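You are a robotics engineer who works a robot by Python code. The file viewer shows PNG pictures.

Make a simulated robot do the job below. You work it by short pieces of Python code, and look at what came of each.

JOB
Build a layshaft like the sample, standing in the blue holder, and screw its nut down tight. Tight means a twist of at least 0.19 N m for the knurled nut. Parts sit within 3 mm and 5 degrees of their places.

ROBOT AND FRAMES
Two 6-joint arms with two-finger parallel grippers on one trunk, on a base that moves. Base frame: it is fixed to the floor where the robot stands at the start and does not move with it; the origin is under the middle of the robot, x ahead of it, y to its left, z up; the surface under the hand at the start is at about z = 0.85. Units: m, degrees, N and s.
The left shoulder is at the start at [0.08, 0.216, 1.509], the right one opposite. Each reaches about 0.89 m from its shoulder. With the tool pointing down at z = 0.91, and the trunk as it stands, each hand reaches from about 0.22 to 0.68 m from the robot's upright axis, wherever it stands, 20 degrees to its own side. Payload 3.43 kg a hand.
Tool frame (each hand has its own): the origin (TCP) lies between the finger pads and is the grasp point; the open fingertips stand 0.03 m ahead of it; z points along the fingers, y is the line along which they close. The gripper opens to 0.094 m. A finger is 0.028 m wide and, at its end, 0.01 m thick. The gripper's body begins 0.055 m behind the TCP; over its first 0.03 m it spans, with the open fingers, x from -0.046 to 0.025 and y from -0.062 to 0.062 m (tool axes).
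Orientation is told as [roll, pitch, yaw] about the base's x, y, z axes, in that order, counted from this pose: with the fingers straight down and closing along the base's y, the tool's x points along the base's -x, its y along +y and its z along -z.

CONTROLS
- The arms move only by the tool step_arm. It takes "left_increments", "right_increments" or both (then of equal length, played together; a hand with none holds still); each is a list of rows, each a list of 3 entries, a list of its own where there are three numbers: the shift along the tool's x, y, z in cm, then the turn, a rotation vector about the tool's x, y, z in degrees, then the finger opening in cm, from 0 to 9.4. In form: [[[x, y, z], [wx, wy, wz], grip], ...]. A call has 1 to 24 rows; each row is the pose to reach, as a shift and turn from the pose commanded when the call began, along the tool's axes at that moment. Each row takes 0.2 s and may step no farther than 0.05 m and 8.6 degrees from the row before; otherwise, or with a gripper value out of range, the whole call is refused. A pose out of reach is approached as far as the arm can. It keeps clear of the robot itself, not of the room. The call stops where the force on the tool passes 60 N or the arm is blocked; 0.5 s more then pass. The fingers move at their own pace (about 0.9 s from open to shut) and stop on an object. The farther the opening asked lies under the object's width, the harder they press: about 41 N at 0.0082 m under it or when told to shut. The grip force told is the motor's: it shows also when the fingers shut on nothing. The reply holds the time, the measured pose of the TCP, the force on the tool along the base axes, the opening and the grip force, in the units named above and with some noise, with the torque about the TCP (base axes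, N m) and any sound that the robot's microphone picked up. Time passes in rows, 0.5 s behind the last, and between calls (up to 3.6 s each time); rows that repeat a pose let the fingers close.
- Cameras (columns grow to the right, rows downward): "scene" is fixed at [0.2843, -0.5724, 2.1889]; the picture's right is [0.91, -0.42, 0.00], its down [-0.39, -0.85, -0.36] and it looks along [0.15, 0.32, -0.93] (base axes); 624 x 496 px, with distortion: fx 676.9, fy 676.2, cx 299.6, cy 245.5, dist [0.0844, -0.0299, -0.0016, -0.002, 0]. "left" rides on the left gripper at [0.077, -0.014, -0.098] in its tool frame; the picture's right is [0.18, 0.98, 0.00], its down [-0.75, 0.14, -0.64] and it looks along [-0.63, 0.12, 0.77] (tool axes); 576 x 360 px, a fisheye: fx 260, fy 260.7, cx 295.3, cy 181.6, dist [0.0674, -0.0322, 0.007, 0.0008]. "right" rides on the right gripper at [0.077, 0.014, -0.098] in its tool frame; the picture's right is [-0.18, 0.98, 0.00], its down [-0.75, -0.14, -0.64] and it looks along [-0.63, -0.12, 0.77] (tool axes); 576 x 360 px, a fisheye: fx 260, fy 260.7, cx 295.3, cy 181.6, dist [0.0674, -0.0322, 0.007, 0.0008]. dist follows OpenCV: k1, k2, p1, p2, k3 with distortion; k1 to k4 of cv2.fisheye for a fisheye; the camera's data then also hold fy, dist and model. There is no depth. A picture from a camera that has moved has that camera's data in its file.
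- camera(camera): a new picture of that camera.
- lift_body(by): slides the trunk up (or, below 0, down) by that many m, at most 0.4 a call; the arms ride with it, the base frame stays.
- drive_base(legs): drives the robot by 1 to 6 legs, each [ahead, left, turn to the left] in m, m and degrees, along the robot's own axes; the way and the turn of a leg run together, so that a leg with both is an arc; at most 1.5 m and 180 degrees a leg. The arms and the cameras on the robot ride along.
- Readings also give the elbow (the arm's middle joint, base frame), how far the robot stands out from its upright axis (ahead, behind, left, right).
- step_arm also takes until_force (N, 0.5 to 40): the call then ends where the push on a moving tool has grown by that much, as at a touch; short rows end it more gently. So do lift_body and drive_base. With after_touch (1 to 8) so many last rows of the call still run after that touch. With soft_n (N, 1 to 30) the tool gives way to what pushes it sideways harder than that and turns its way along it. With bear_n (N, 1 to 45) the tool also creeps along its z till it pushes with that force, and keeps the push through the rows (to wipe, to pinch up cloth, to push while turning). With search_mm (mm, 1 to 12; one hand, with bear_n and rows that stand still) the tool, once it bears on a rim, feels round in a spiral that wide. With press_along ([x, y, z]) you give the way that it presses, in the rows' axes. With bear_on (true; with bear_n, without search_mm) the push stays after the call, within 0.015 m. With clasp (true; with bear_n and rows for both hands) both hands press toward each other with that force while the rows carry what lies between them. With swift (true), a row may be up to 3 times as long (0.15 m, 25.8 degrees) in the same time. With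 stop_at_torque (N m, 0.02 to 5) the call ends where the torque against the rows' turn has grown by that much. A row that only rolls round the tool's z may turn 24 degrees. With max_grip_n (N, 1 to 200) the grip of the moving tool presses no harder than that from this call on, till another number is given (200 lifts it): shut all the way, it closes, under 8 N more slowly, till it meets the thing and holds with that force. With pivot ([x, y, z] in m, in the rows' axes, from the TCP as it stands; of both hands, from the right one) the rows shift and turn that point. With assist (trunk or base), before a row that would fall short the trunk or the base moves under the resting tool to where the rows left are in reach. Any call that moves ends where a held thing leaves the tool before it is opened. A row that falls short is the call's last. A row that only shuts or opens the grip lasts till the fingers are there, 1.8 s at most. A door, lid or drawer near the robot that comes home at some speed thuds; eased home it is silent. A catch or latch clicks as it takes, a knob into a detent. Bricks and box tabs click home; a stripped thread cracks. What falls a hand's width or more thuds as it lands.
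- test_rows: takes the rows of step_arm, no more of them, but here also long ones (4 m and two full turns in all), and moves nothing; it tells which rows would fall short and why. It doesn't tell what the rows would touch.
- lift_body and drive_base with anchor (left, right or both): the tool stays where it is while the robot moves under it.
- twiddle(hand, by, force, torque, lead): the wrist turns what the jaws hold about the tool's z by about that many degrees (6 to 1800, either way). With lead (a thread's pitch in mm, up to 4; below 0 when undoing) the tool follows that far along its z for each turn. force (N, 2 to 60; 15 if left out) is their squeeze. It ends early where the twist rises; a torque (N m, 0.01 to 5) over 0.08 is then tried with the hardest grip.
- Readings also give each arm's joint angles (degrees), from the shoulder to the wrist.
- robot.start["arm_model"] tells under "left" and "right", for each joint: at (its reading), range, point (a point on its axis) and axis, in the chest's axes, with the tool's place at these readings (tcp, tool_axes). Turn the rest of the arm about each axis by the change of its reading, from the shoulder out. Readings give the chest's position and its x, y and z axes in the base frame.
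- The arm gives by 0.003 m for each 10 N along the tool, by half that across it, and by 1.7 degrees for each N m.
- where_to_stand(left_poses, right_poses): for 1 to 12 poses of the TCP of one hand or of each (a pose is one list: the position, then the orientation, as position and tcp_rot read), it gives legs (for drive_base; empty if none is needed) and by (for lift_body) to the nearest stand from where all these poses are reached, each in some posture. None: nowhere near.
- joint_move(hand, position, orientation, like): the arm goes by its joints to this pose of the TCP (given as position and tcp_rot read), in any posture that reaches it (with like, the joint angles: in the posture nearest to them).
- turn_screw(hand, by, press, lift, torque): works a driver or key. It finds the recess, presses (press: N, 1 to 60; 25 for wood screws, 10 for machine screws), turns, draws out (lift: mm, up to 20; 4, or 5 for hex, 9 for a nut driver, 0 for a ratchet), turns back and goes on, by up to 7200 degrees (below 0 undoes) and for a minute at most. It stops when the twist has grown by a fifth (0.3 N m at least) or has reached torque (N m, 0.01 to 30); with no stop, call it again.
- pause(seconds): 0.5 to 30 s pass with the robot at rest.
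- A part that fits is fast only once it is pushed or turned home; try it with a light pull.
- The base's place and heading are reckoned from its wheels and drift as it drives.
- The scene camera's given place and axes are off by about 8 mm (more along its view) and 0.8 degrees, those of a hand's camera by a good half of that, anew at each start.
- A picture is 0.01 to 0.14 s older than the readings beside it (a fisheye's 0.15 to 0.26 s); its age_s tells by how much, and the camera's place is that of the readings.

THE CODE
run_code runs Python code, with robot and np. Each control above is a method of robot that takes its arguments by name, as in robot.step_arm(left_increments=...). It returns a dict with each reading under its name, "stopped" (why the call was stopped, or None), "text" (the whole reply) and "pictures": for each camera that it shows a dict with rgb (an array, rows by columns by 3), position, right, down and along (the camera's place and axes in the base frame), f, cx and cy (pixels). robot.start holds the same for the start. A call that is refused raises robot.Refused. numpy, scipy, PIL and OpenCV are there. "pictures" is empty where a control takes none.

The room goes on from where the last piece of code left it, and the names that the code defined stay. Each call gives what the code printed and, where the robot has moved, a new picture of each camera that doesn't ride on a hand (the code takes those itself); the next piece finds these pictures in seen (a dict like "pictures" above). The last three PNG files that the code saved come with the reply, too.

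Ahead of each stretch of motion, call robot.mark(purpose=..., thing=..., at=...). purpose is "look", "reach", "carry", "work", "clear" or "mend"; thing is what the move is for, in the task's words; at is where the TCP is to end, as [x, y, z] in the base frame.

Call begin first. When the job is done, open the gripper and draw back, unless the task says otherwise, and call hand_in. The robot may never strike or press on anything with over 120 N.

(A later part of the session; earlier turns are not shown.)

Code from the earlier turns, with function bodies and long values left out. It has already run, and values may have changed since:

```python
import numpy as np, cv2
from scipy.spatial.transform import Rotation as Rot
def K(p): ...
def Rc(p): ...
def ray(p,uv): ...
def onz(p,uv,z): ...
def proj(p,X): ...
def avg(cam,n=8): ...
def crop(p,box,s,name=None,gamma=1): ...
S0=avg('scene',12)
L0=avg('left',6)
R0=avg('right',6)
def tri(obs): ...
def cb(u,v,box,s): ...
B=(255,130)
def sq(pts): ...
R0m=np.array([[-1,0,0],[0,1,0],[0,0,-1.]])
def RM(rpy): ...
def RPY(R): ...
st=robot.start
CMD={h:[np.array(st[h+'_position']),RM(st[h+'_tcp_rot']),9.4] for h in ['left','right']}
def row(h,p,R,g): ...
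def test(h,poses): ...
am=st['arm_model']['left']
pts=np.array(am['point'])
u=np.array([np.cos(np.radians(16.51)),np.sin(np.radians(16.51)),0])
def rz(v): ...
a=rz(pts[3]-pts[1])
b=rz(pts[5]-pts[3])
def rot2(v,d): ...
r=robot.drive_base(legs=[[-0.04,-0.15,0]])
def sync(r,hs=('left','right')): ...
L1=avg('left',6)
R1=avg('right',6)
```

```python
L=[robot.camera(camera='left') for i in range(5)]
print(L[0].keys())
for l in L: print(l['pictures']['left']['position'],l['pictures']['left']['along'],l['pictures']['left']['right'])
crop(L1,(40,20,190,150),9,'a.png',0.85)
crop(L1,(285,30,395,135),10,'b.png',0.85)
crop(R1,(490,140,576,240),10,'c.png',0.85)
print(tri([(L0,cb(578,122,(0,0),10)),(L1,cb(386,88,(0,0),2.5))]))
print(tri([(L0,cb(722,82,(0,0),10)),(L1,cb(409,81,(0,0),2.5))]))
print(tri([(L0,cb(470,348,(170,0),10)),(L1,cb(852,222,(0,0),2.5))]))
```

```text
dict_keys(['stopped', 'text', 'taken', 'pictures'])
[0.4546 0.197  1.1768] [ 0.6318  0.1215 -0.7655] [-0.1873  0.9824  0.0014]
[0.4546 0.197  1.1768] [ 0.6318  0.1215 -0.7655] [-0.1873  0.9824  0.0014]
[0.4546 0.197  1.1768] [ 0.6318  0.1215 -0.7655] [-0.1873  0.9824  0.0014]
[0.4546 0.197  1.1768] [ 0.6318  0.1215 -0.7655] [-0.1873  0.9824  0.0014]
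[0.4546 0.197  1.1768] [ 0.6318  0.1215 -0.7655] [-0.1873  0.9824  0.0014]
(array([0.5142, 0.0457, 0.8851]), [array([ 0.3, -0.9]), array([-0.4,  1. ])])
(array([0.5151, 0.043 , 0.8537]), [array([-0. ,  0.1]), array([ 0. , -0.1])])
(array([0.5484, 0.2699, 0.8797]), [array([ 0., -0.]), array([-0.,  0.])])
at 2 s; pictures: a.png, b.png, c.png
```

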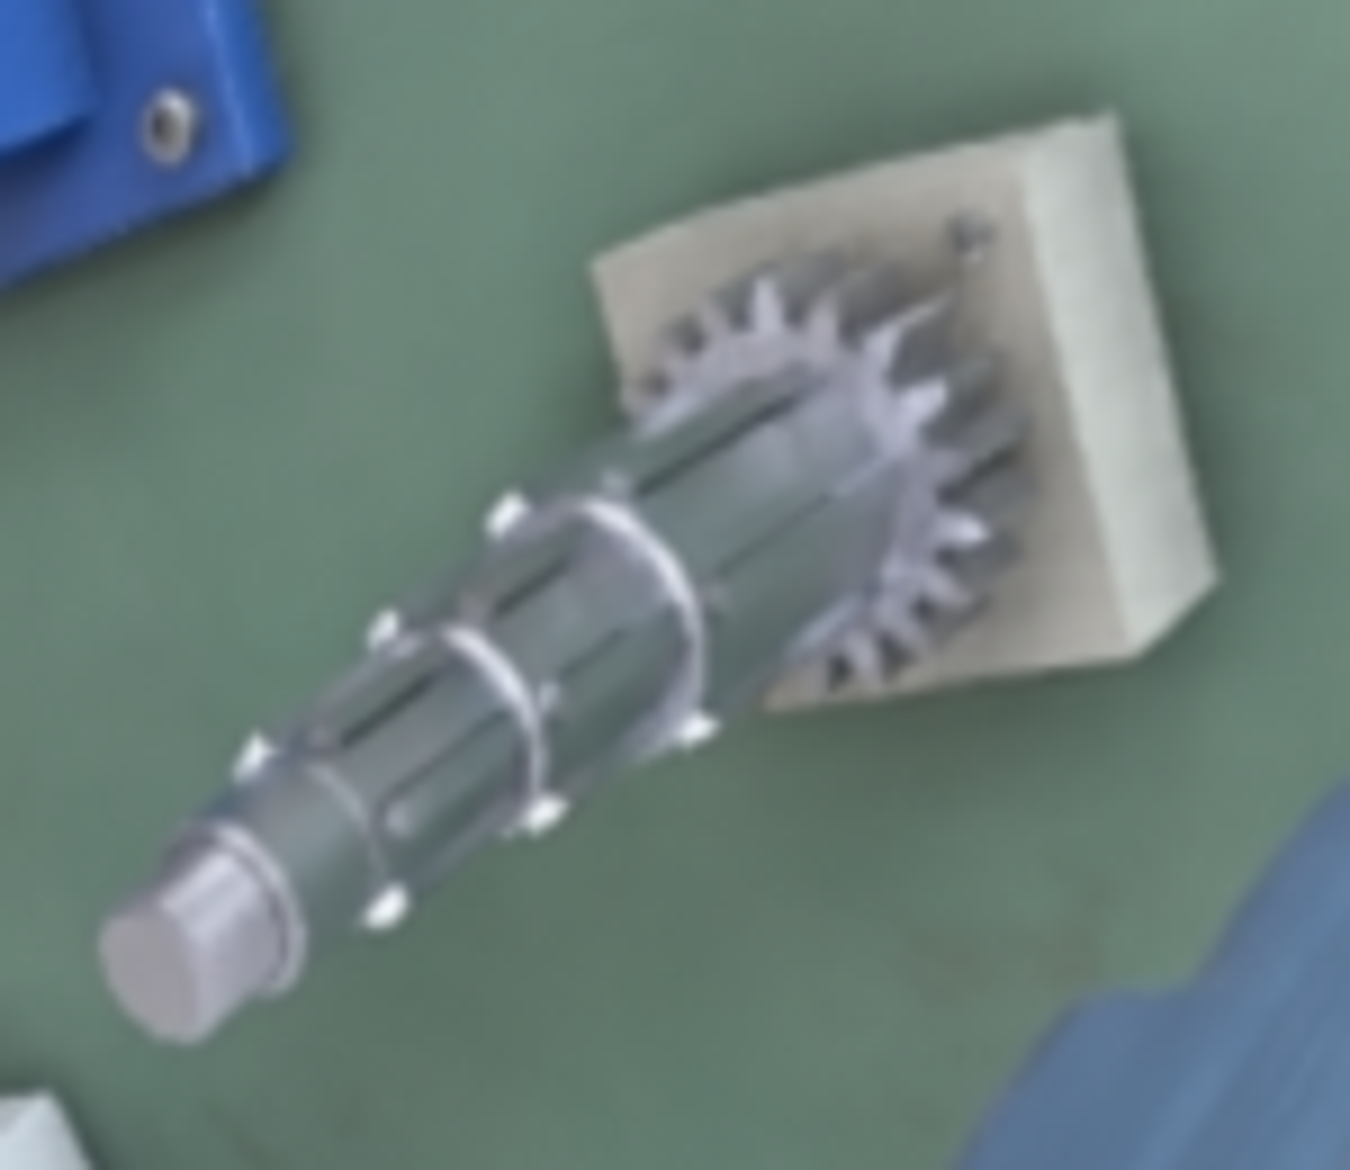

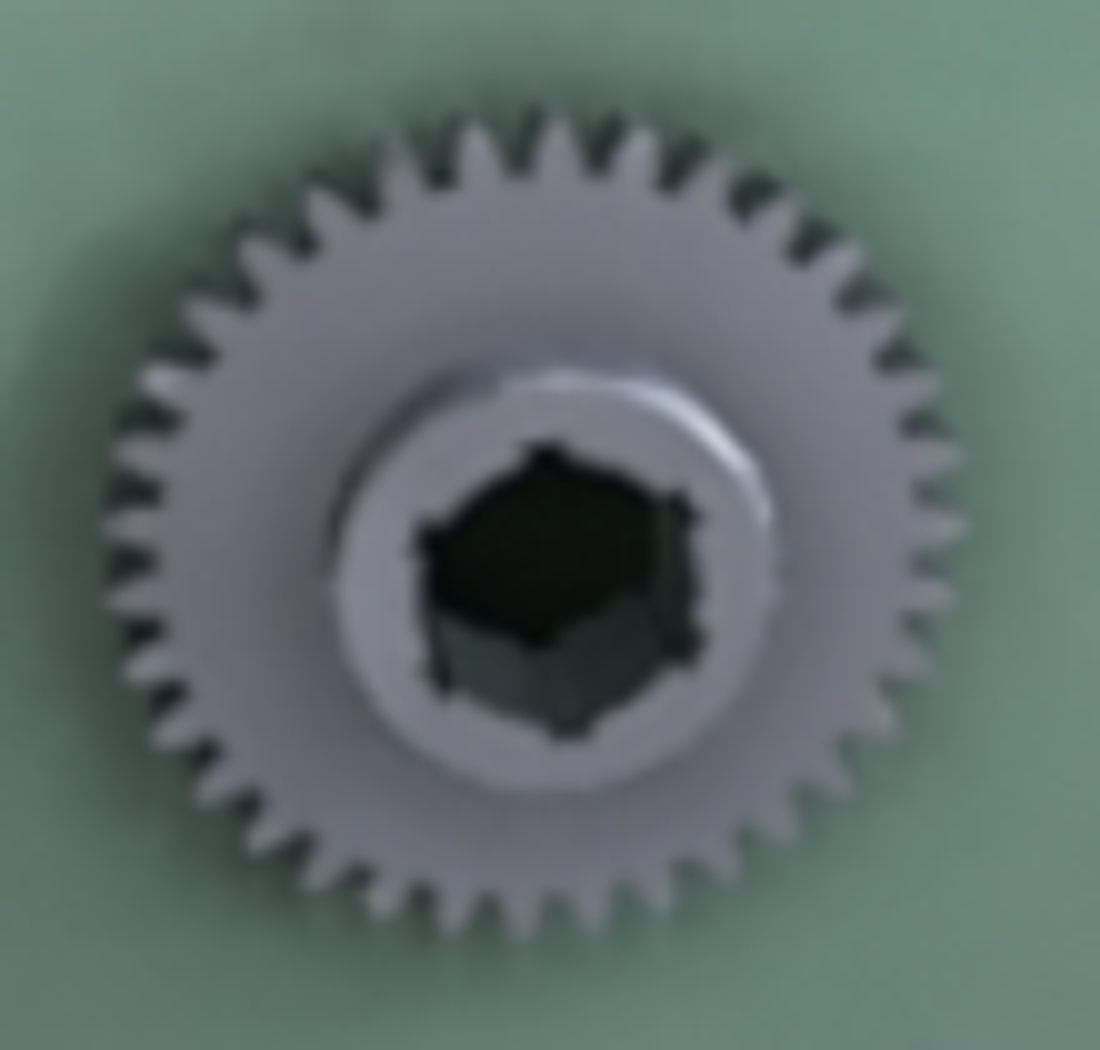

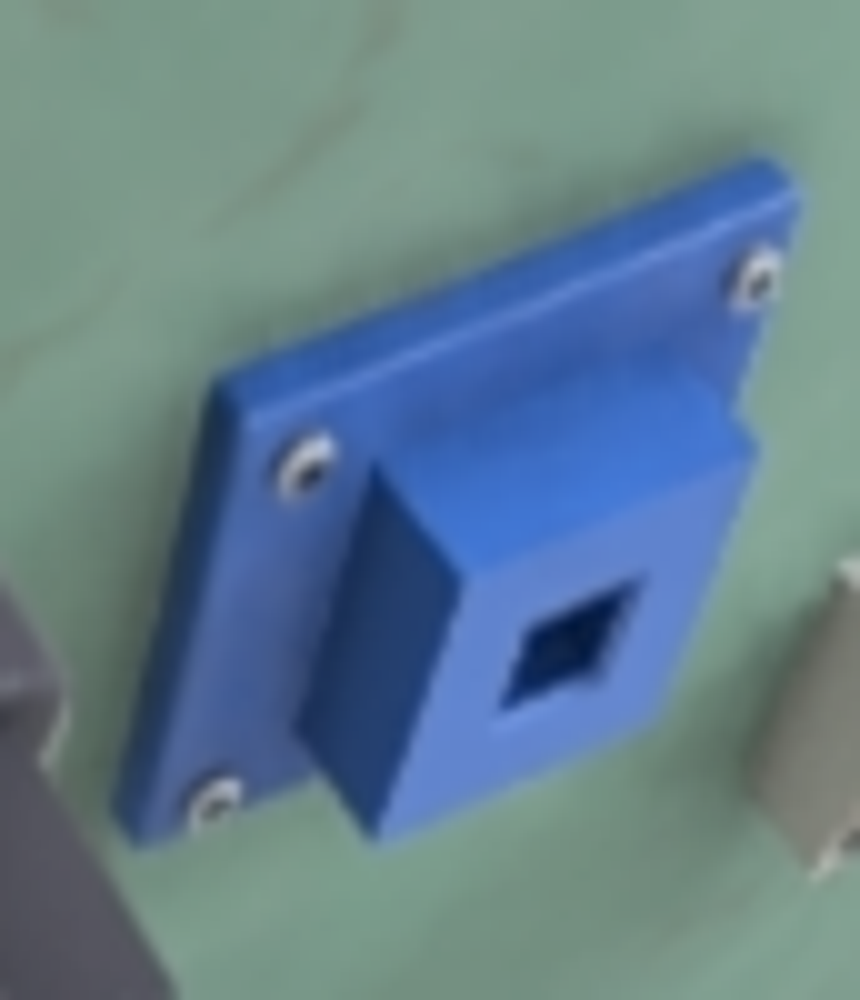

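```python
from scipy.optimize import least_squares
b=(40,20)
top=[cb(u,v,b,9) for u,v in [(590,262),(1020,155),(1135,657),(758,712)]]
bot=[cb(u,v,b,9) for u,v in [(1113,112),(1220,580)]]
def sqp(c,z,h,yaw,hy=None):
    hy=h if hy is None else hy
    return np.array([[*(np.array(c)+rot2(np.array(v),yaw)),z] for v in [(-h,-hy),(-h,hy),(h,hy),(h,-hy)]])
def f(x):
    return np.r_[(proj(L1,sqp(x[:2],x[2],x[3],x[4]))-top).ravel(),(proj(L1,sqp(x[:2],.851,x[3],x[4])[1:3])-bot).ravel(),proj(L1,[x[0],x[1],x[5]])[0]-cb(150,970,b,9)]
s=least_squares(f,[.557,.018,.88,.035,13,1.02]); print(s.x,s.fun)
c=s.x[:2]
for uv in [(507,513),(695,728),(612,487),(712,598),(385,630),(543,813),(475,605),(547,695),(254,757),(386,907),(322,738),(397,818)]:
    i=[(507,513),(695,728),(612,487),(712,598),(385,630),(543,813),(475,605),(547,695),(254,757),(386,907),(322,738),(397,818)].index(uv)
    rr=[.0175,.0145,.0115][i//4]; a0=[205,25,145,85][i%4]
    g=lambda x: np.r_[proj(L1,[c[0]+x[2]*np.cos(np.radians(x[0])),c[1]+x[2]*np.sin(np.radians(x[0])),x[1]])[0]-cb(*uv,b,9),(x[2]-rr)*300,(x[0]-a0)*.005]
    print(uv,least_squares(g,[a0,.95,rr]).x)
print(R0['position'],R1['position'])
def campose(h,pos,yaw,base):
    p=dict(base); R=RM([0,0,yaw]) if np.isscalar(yaw) else RM(yaw); sg=1 if h=='left' else -1
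    p['position']=np.array(pos)+R@[.077,-.014*sg,-.098]
    M=R@R0m.T@Rc(L0 if h=='left' else R0); p['right'],p['down'],p['along']=M.T
    return p
samp=[[.80,-.275,z] for z in [1.0,1.05,1.1,1.15]]
for pos,yaw in [((.557,.018,1.07),0),((.557,.018,1.07),-10),((.557,.018,1.0),0),((.557,.018,1.0),-30),((.557,.018,1.0),25),((.476,-.18,1.05),25),((.476,-.18,1.0),25)]:
    print(pos,yaw,proj(campose('left',pos,yaw,L0),samp).round().tolist())
```

```text
[ 0.5586  0.015   0.88    0.0356 13.0118  1.026 ] [ 1.0641  0.2983 -0.1682 -0.3108  0.7211 -0.8841 -1.948   0.5157  0.0192  0.2072 -0.0779 -0.1716  0.2542  0.2965]
(507, 513) [205.0049   0.95     0.0175]
(695, 728) [22.8079  0.9378  0.0175]
(612, 487) [166.5909   0.944    0.0175]
(712, 598) [103.6148   0.9446   0.0175]
(385, 630) [187.9239   0.9801   0.0144]
(543, 813) [13.3692  0.9657  0.0145]
(475, 605) [162.6431   0.9719   0.0145]
(547, 695) [108.4072   0.9736   0.0145]
(254, 757) [185.5624   1.0042   0.0114]
(386, 907) [7.8926 0.9931 0.0114]
(322, 738) [161.638    0.9987   0.0115]
(397, 818) [101.6778   0.9982   0.0115]
[ 0.2271 -0.3904  1.0977] [ 0.1859 -0.5399  1.0983]
(0.557, 0.018, 1.07) 0 [[72.0, 245.0], [57.0, 272.0], [42.0, 302.0], [28.0, 335.0]]
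(0.557, 0.018, 1.07) -10 [[106.0, 269.0], [94.0, 296.0], [83.0, 326.0], [72.0, 358.0]]
(0.557, 0.018, 1.0) 0 [[51.0, 284.0], [36.0, 315.0], [23.0, 348.0], [11.0, 383.0]]
(0.557, 0.018, 1.0) -30 [[169.0, 341.0], [163.0, 371.0], [157.0, 402.0], [152.0, 434.0]]
(0.557, 0.018, 1.0) 25 [[-37.0, 198.0], [-63.0, 229.0], [-88.0, 265.0], [-112.0, 305.0]]
(0.476, -0.18, 1.05) 25 [[106.0, 271.0], [92.0, 301.0], [79.0, 335.0], [67.0, 371.0]]
(0.476, -0.18, 1.0) 25 [[92.0, 301.0], [79.0, 335.0], [67.0, 371.0], [57.0, 409.0]]
at 2 s; pictures: none, as the robot has not moved
```

```python
from scipy.interpolate import PchipInterpolator
CMD['left'][0]=np.array([.532,.2108,1.080]); CMD['left'][1]=RM([0,0,.15])
CMD['right'][0]=np.array([.263,-.554,.9995]); CMD['right'][1]=RM([0,0,.15])
LOG=[]
def brief(r,h):
    print(h,'t',r['clock'],'stop',r['stopped'],'pos',r[h+'_position'],'rot',r[h+'_tcp_rot'],'F',r[h+'_contact_force'],'T',r[h+'_wrist_torque'],'open',r[h+'_opening'],'grip',r[h+'_finger_force'],'J',r[h+'_joint angles'],'chest',r['chest position'])
    print('   cmd',CMD[h][0],RPY(CMD[h][1]))
def plan(h,wps,v=0.16,w=35,nmin=2):
    # wps: (x,y,z,yaw or rpy,grip); smooth path, eased at both ends
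    p0,Ra,g0=CMD[h]
    W=[np.r_[p0,RPY(Ra),g0]]
    for q in wps:
        o=[0,0,q[3]] if np.isscalar(q[3]) else list(q[3]); W.append(np.r_[q[:3],o,q[4]])
    W=np.array(W); d=np.diff(W,axis=0)
    T=np.r_[0,np.cumsum(np.maximum(np.maximum(np.linalg.norm(d[:,:3],axis=1)/v,np.linalg.norm(d[:,3:6],axis=1)/w),1e-3))]
    f=PchipInterpolator(T,W); n=max(nmin,int(np.ceil(T[-1]/.2+1)))
    while True:
        sp=np.ones(n); sp[0]=sp[-1]=.5
        Q=f(np.cumsum(sp)/sp.sum()*T[-1]); D=np.diff(np.vstack([W[0],Q]),axis=0)
        if np.linalg.norm(D[:,:3],axis=1).max()<.048 and np.linalg.norm(D[:,3:6],axis=1).max()<8.3: break
        n+=1
    return Q
def play(Qs,quiet=False,**kw):
    n=max(len(q) for q in Qs.values())
    Qs={h:np.vstack([q]+[q[-1:]]*(n-len(q))) for h,q in Qs.items()}
    for i in range(0,n,24):
        a={h+'_increments':[row(h,x[:3],RM(x[3:6]),np.clip(x[6],0,9.4)) for x in q[i:i+24]] for h,q in Qs.items()}
        r=robot.step_arm(**a,**kw)
        for h,q in Qs.items():
            x=q[i:i+24][-1]; CMD[h]=[x[:3].copy(),RM(x[3:6]),x[6]]
        if r['stopped']: print('STOPPED',r['stopped']); break
    global last; last=r
    for h in Qs:
        LOG.append((h,CMD[h][0].copy(),RPY(CMD[h][1]),r[h+'_position'],r[h+'_tcp_rot'],r['stopped']))
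        if not quiet: brief(r,h)
    return r
def go(h,wps,v=.16,w=35,nmin=2,**kw): return play({h:plan(h,wps,v,w,nmin)},**kw)
PIC={'L0':L0,'L1':L1,'R0':R0,'R1':R1}
def snap(h,name,n=6):
    p=avg(h,n); p['cmd']=(CMD[h][0].copy(),CMD[h][1].copy()); p['read']=(last[h+'_position'],last[h+'_tcp_rot']); PIC[name]=p
    R=p['cmd'][1]
    print(name,'cam in cmd tool',R.T@(p['position']-p['cmd'][0]),R.T@p['along'],R.T@p['right'],' in read tool',RM(p['read'][1]).T@(p['position']-p['read'][0]))
    return p
robot.mark(purpose='reach',thing='shaft',at=[.558,.016,1.005])
r=go('left',[(.558,.018,1.072,0,6.0)])
print(r['pictures'].keys())
L2=snap('left','L2')
crop(L2,(0,0,576,360),2.5,'l.png',0.85); crop(L2,(0,210,120,360),9,'a.png',0.8)
```

```text
left t 4.7 stop None pos [0.558, 0.0218, 1.0705] rot [0.0, 0.0, -0.2] F [-0.4, -0.2, 0.5] T [0.01, -0.04, 0.0] open 0.0591 grip 0.0 J [-5.2, 28.6, 0.0, 80.4, 0.0, -109.0, 4.9] chest [-0.0384, -0.1496, 1.5087]
   cmd [0.558 0.018 1.072] [0. 0. 0.]
dict_keys([])
L2 cam in cmd tool [ 0.078  -0.0105 -0.0964] [-0.6303  0.1169  0.7675] [ 0.1822  0.9833 -0.0002]  in read tool [ 0.0779 -0.0146 -0.0979]
at 5 s; pictures: scene, l.png, a.png
```

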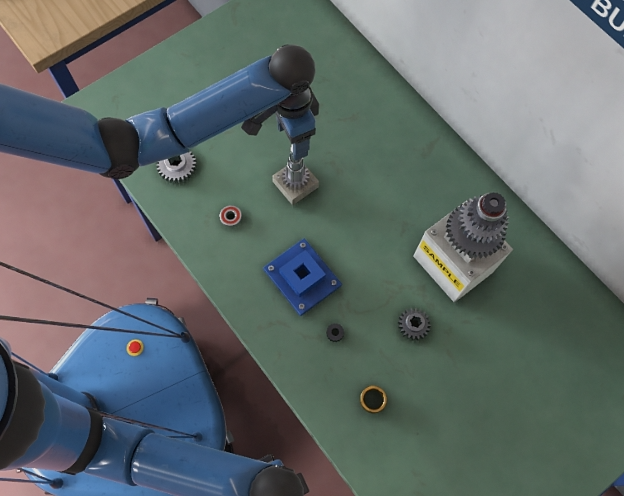

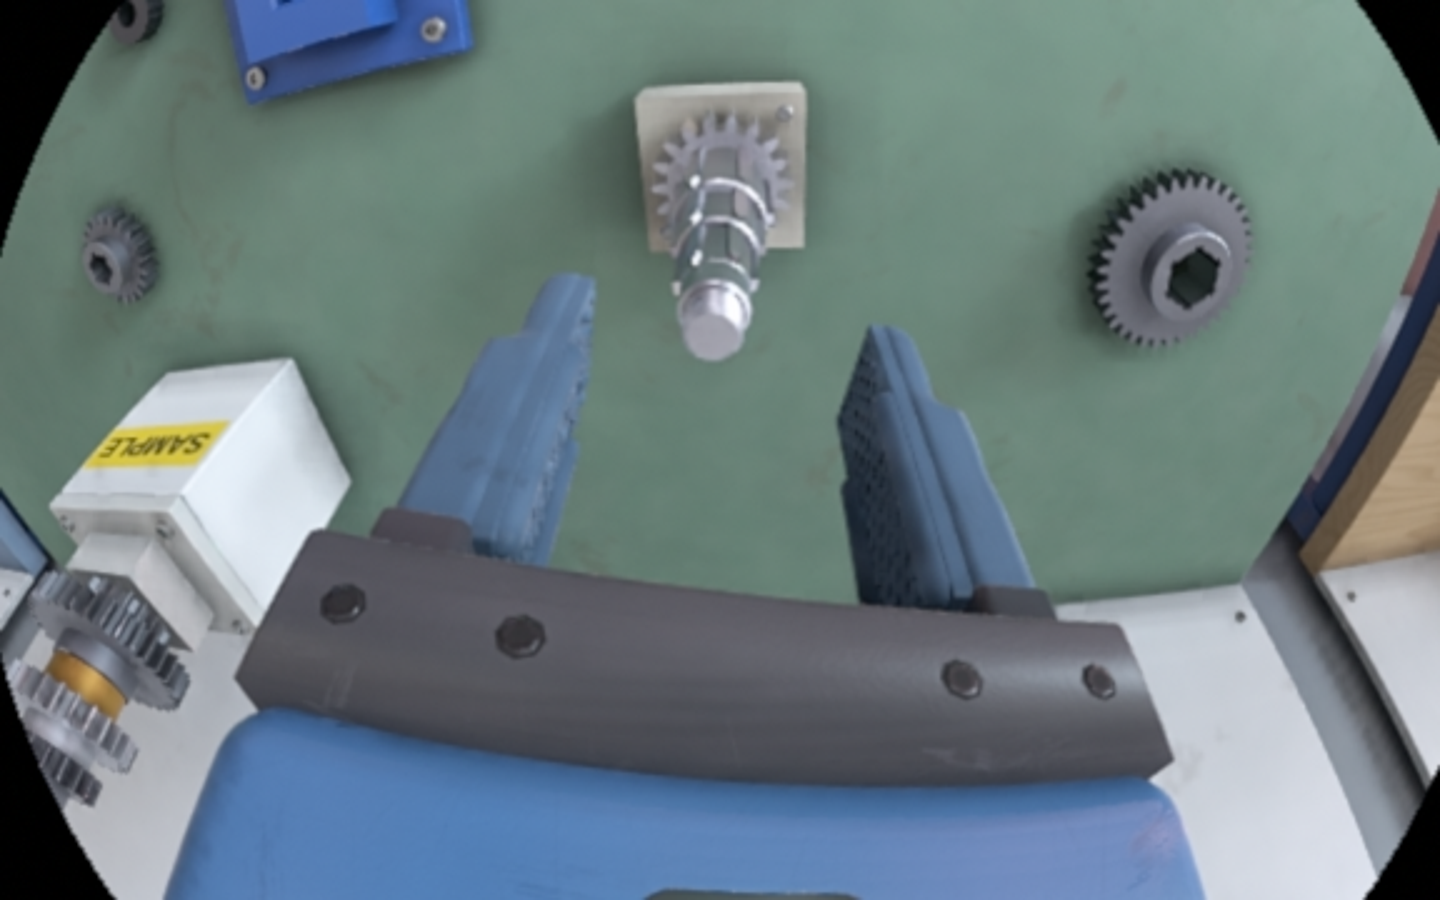

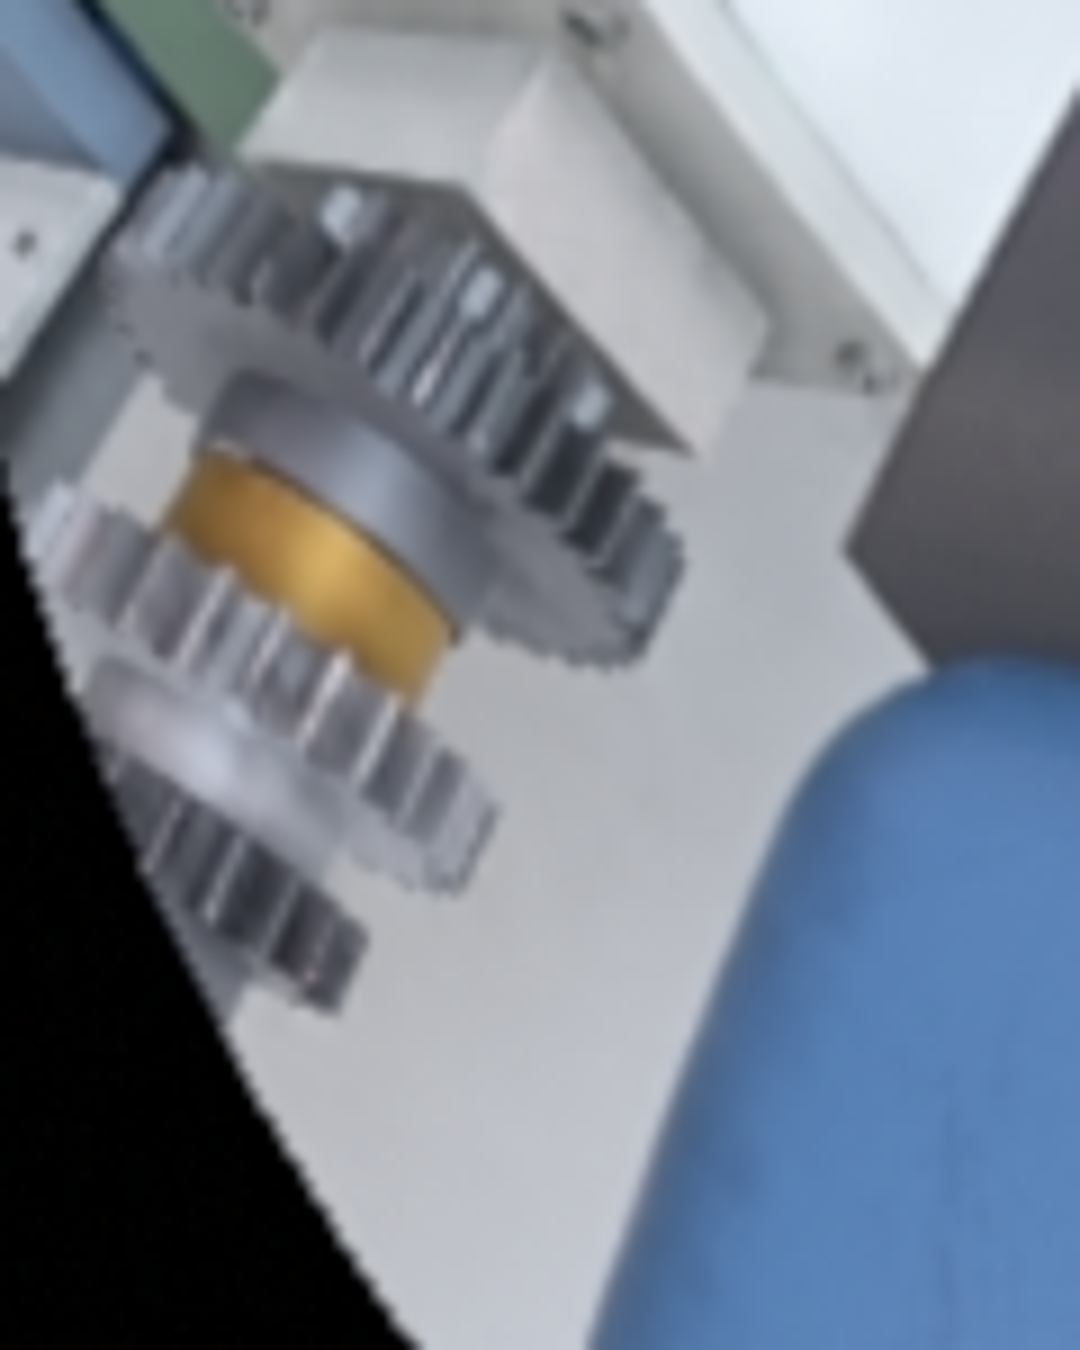

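```python
from PIL import ImageDraw
MT={'left':np.array([.0772,-.0142,-.0977]),'right':np.array([.0772,.0142,-.0977])}
def orth(M): U,_,V=np.linalg.svd(M); return U@V
MR={'left':orth(R0m.T@Rc(L0)),'right':orth(R0m.T@Rc(R0))}
print(MR)
def tcp_of(h,p):
    R=orth(Rc(p))@MR[h].T
    return p['position']-R@MT[h],R
CAL={'left':np.zeros(6),'right':np.zeros(6)}
def toolcam(h,x=None):
    x=CAL[h] if x is None else x
    p={k:v for k,v in L0.items() if k!='rgb'}; p['position']=MT[h]+x[:3]
    p['right'],p['down'],p['along']=(Rot.from_rotvec(x[3:6]).as_matrix()@MR[h]).T
    return p
def cal(h,p,x=None):
    t,R=tcp_of(h,p); c=toolcam(h,x); q=dict(p); q['position']=t+R@c['position']; q['right'],q['down'],q['along']=(R@Rc(c)).T
    return q
def show(p,box,s,name,curves=(),pts=(),cam=None,gamma=.8):
    im=crop(p,box,s,None,gamma); d=ImageDraw.Draw(im); cam=p if cam is None else cam
    T=lambda X:[tuple(u) for u in (proj(cam,X)-box[:2]+.5)*s-.5]
    for c in curves: d.line(T(c),fill=(255,255,0),width=1)
    for X in pts:
        for u,v in T(X): d.ellipse((u-2,v-2,u+2,v+2),fill=(255,0,0))
    im.save(name)
def fing(o): return [np.array([[.014,sg*o/2,-.02],[.014,sg*o/2,.03],[-.014,sg*o/2,.03],[-.014,sg*o/2,-.02]]) for sg in (-1,1)]
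show(L1,(150,95,230,200),10,'a.png',fing(.0941),cam=toolcam('left'))
show(L1,(345,125,430,230),10,'b.png',fing(.0941),cam=toolcam('left'))
show(L2,(190,100,400,220),8,'c.png',fing(.0591),cam=toolcam('left'))
for n in ['L0','L1','L2']: t,R=tcp_of('left',PIC[n]); print(t,RPY(R))
R2=avg('right',2); t,R=tcp_of('right',R2); print(t,RPY(R))
```

```text
{'left': array([[ 0.1843, -0.7539, -0.6306],
       [ 0.9829,  0.1403,  0.1196],
       [-0.0017, -0.6418,  0.7669]]), 'right': array([[-0.1843, -0.7533, -0.6313],
       [ 0.9829, -0.1404, -0.1194],
       [ 0.0014, -0.6425,  0.7663]])}
[0.5719 0.3617 1.08  ] [0. 0. 0.]
[0.532  0.2114 1.0793] [ 0.0039 -0.1192  0.1717]
[0.5572 0.0214 1.0706] [-0.0973  0.0393 -0.123 ]
[ 0.2646 -0.5524  1.0002] [0.0555 0.0565 0.1906]
at 5 s; pictures: a.png, b.png, c.png
```

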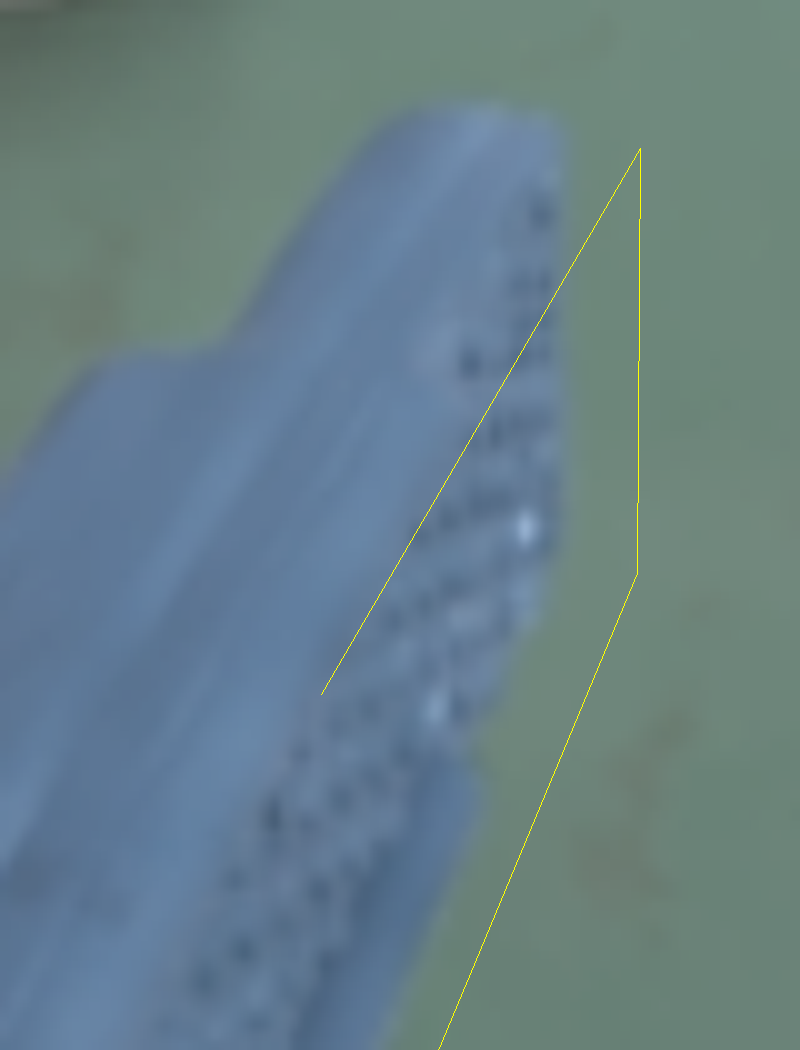

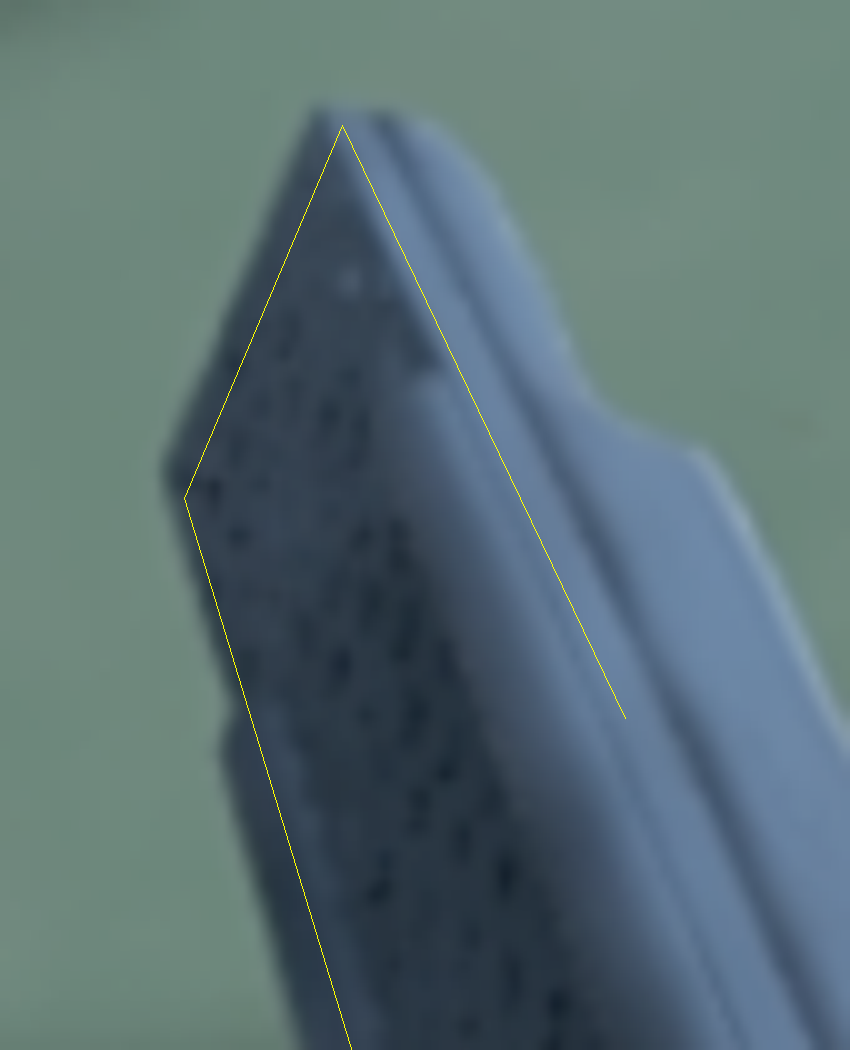

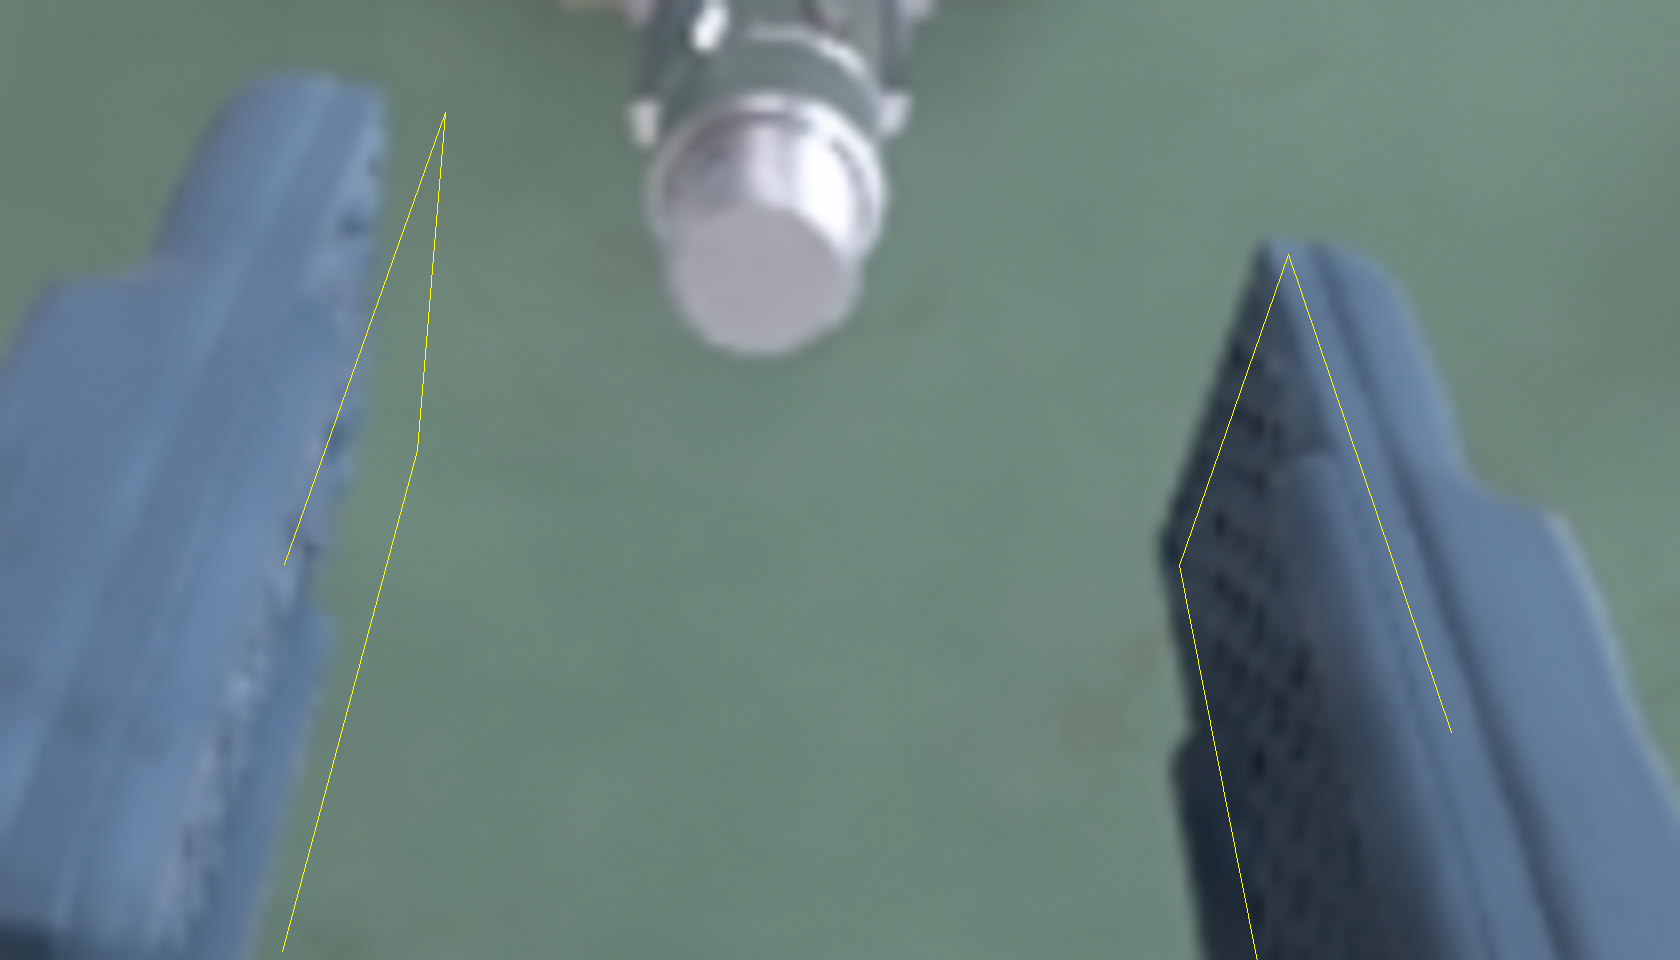

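```python
crop(L2,(240,20,340,150),10,'a.png',0.85)
crop(L2,(80,0,200,50),12,'b.png',0.85)
crop(L2,(420,55,520,150),10,'c.png',0.85)
```

```text
at 5 s; pictures: a.png, b.png, c.png
```

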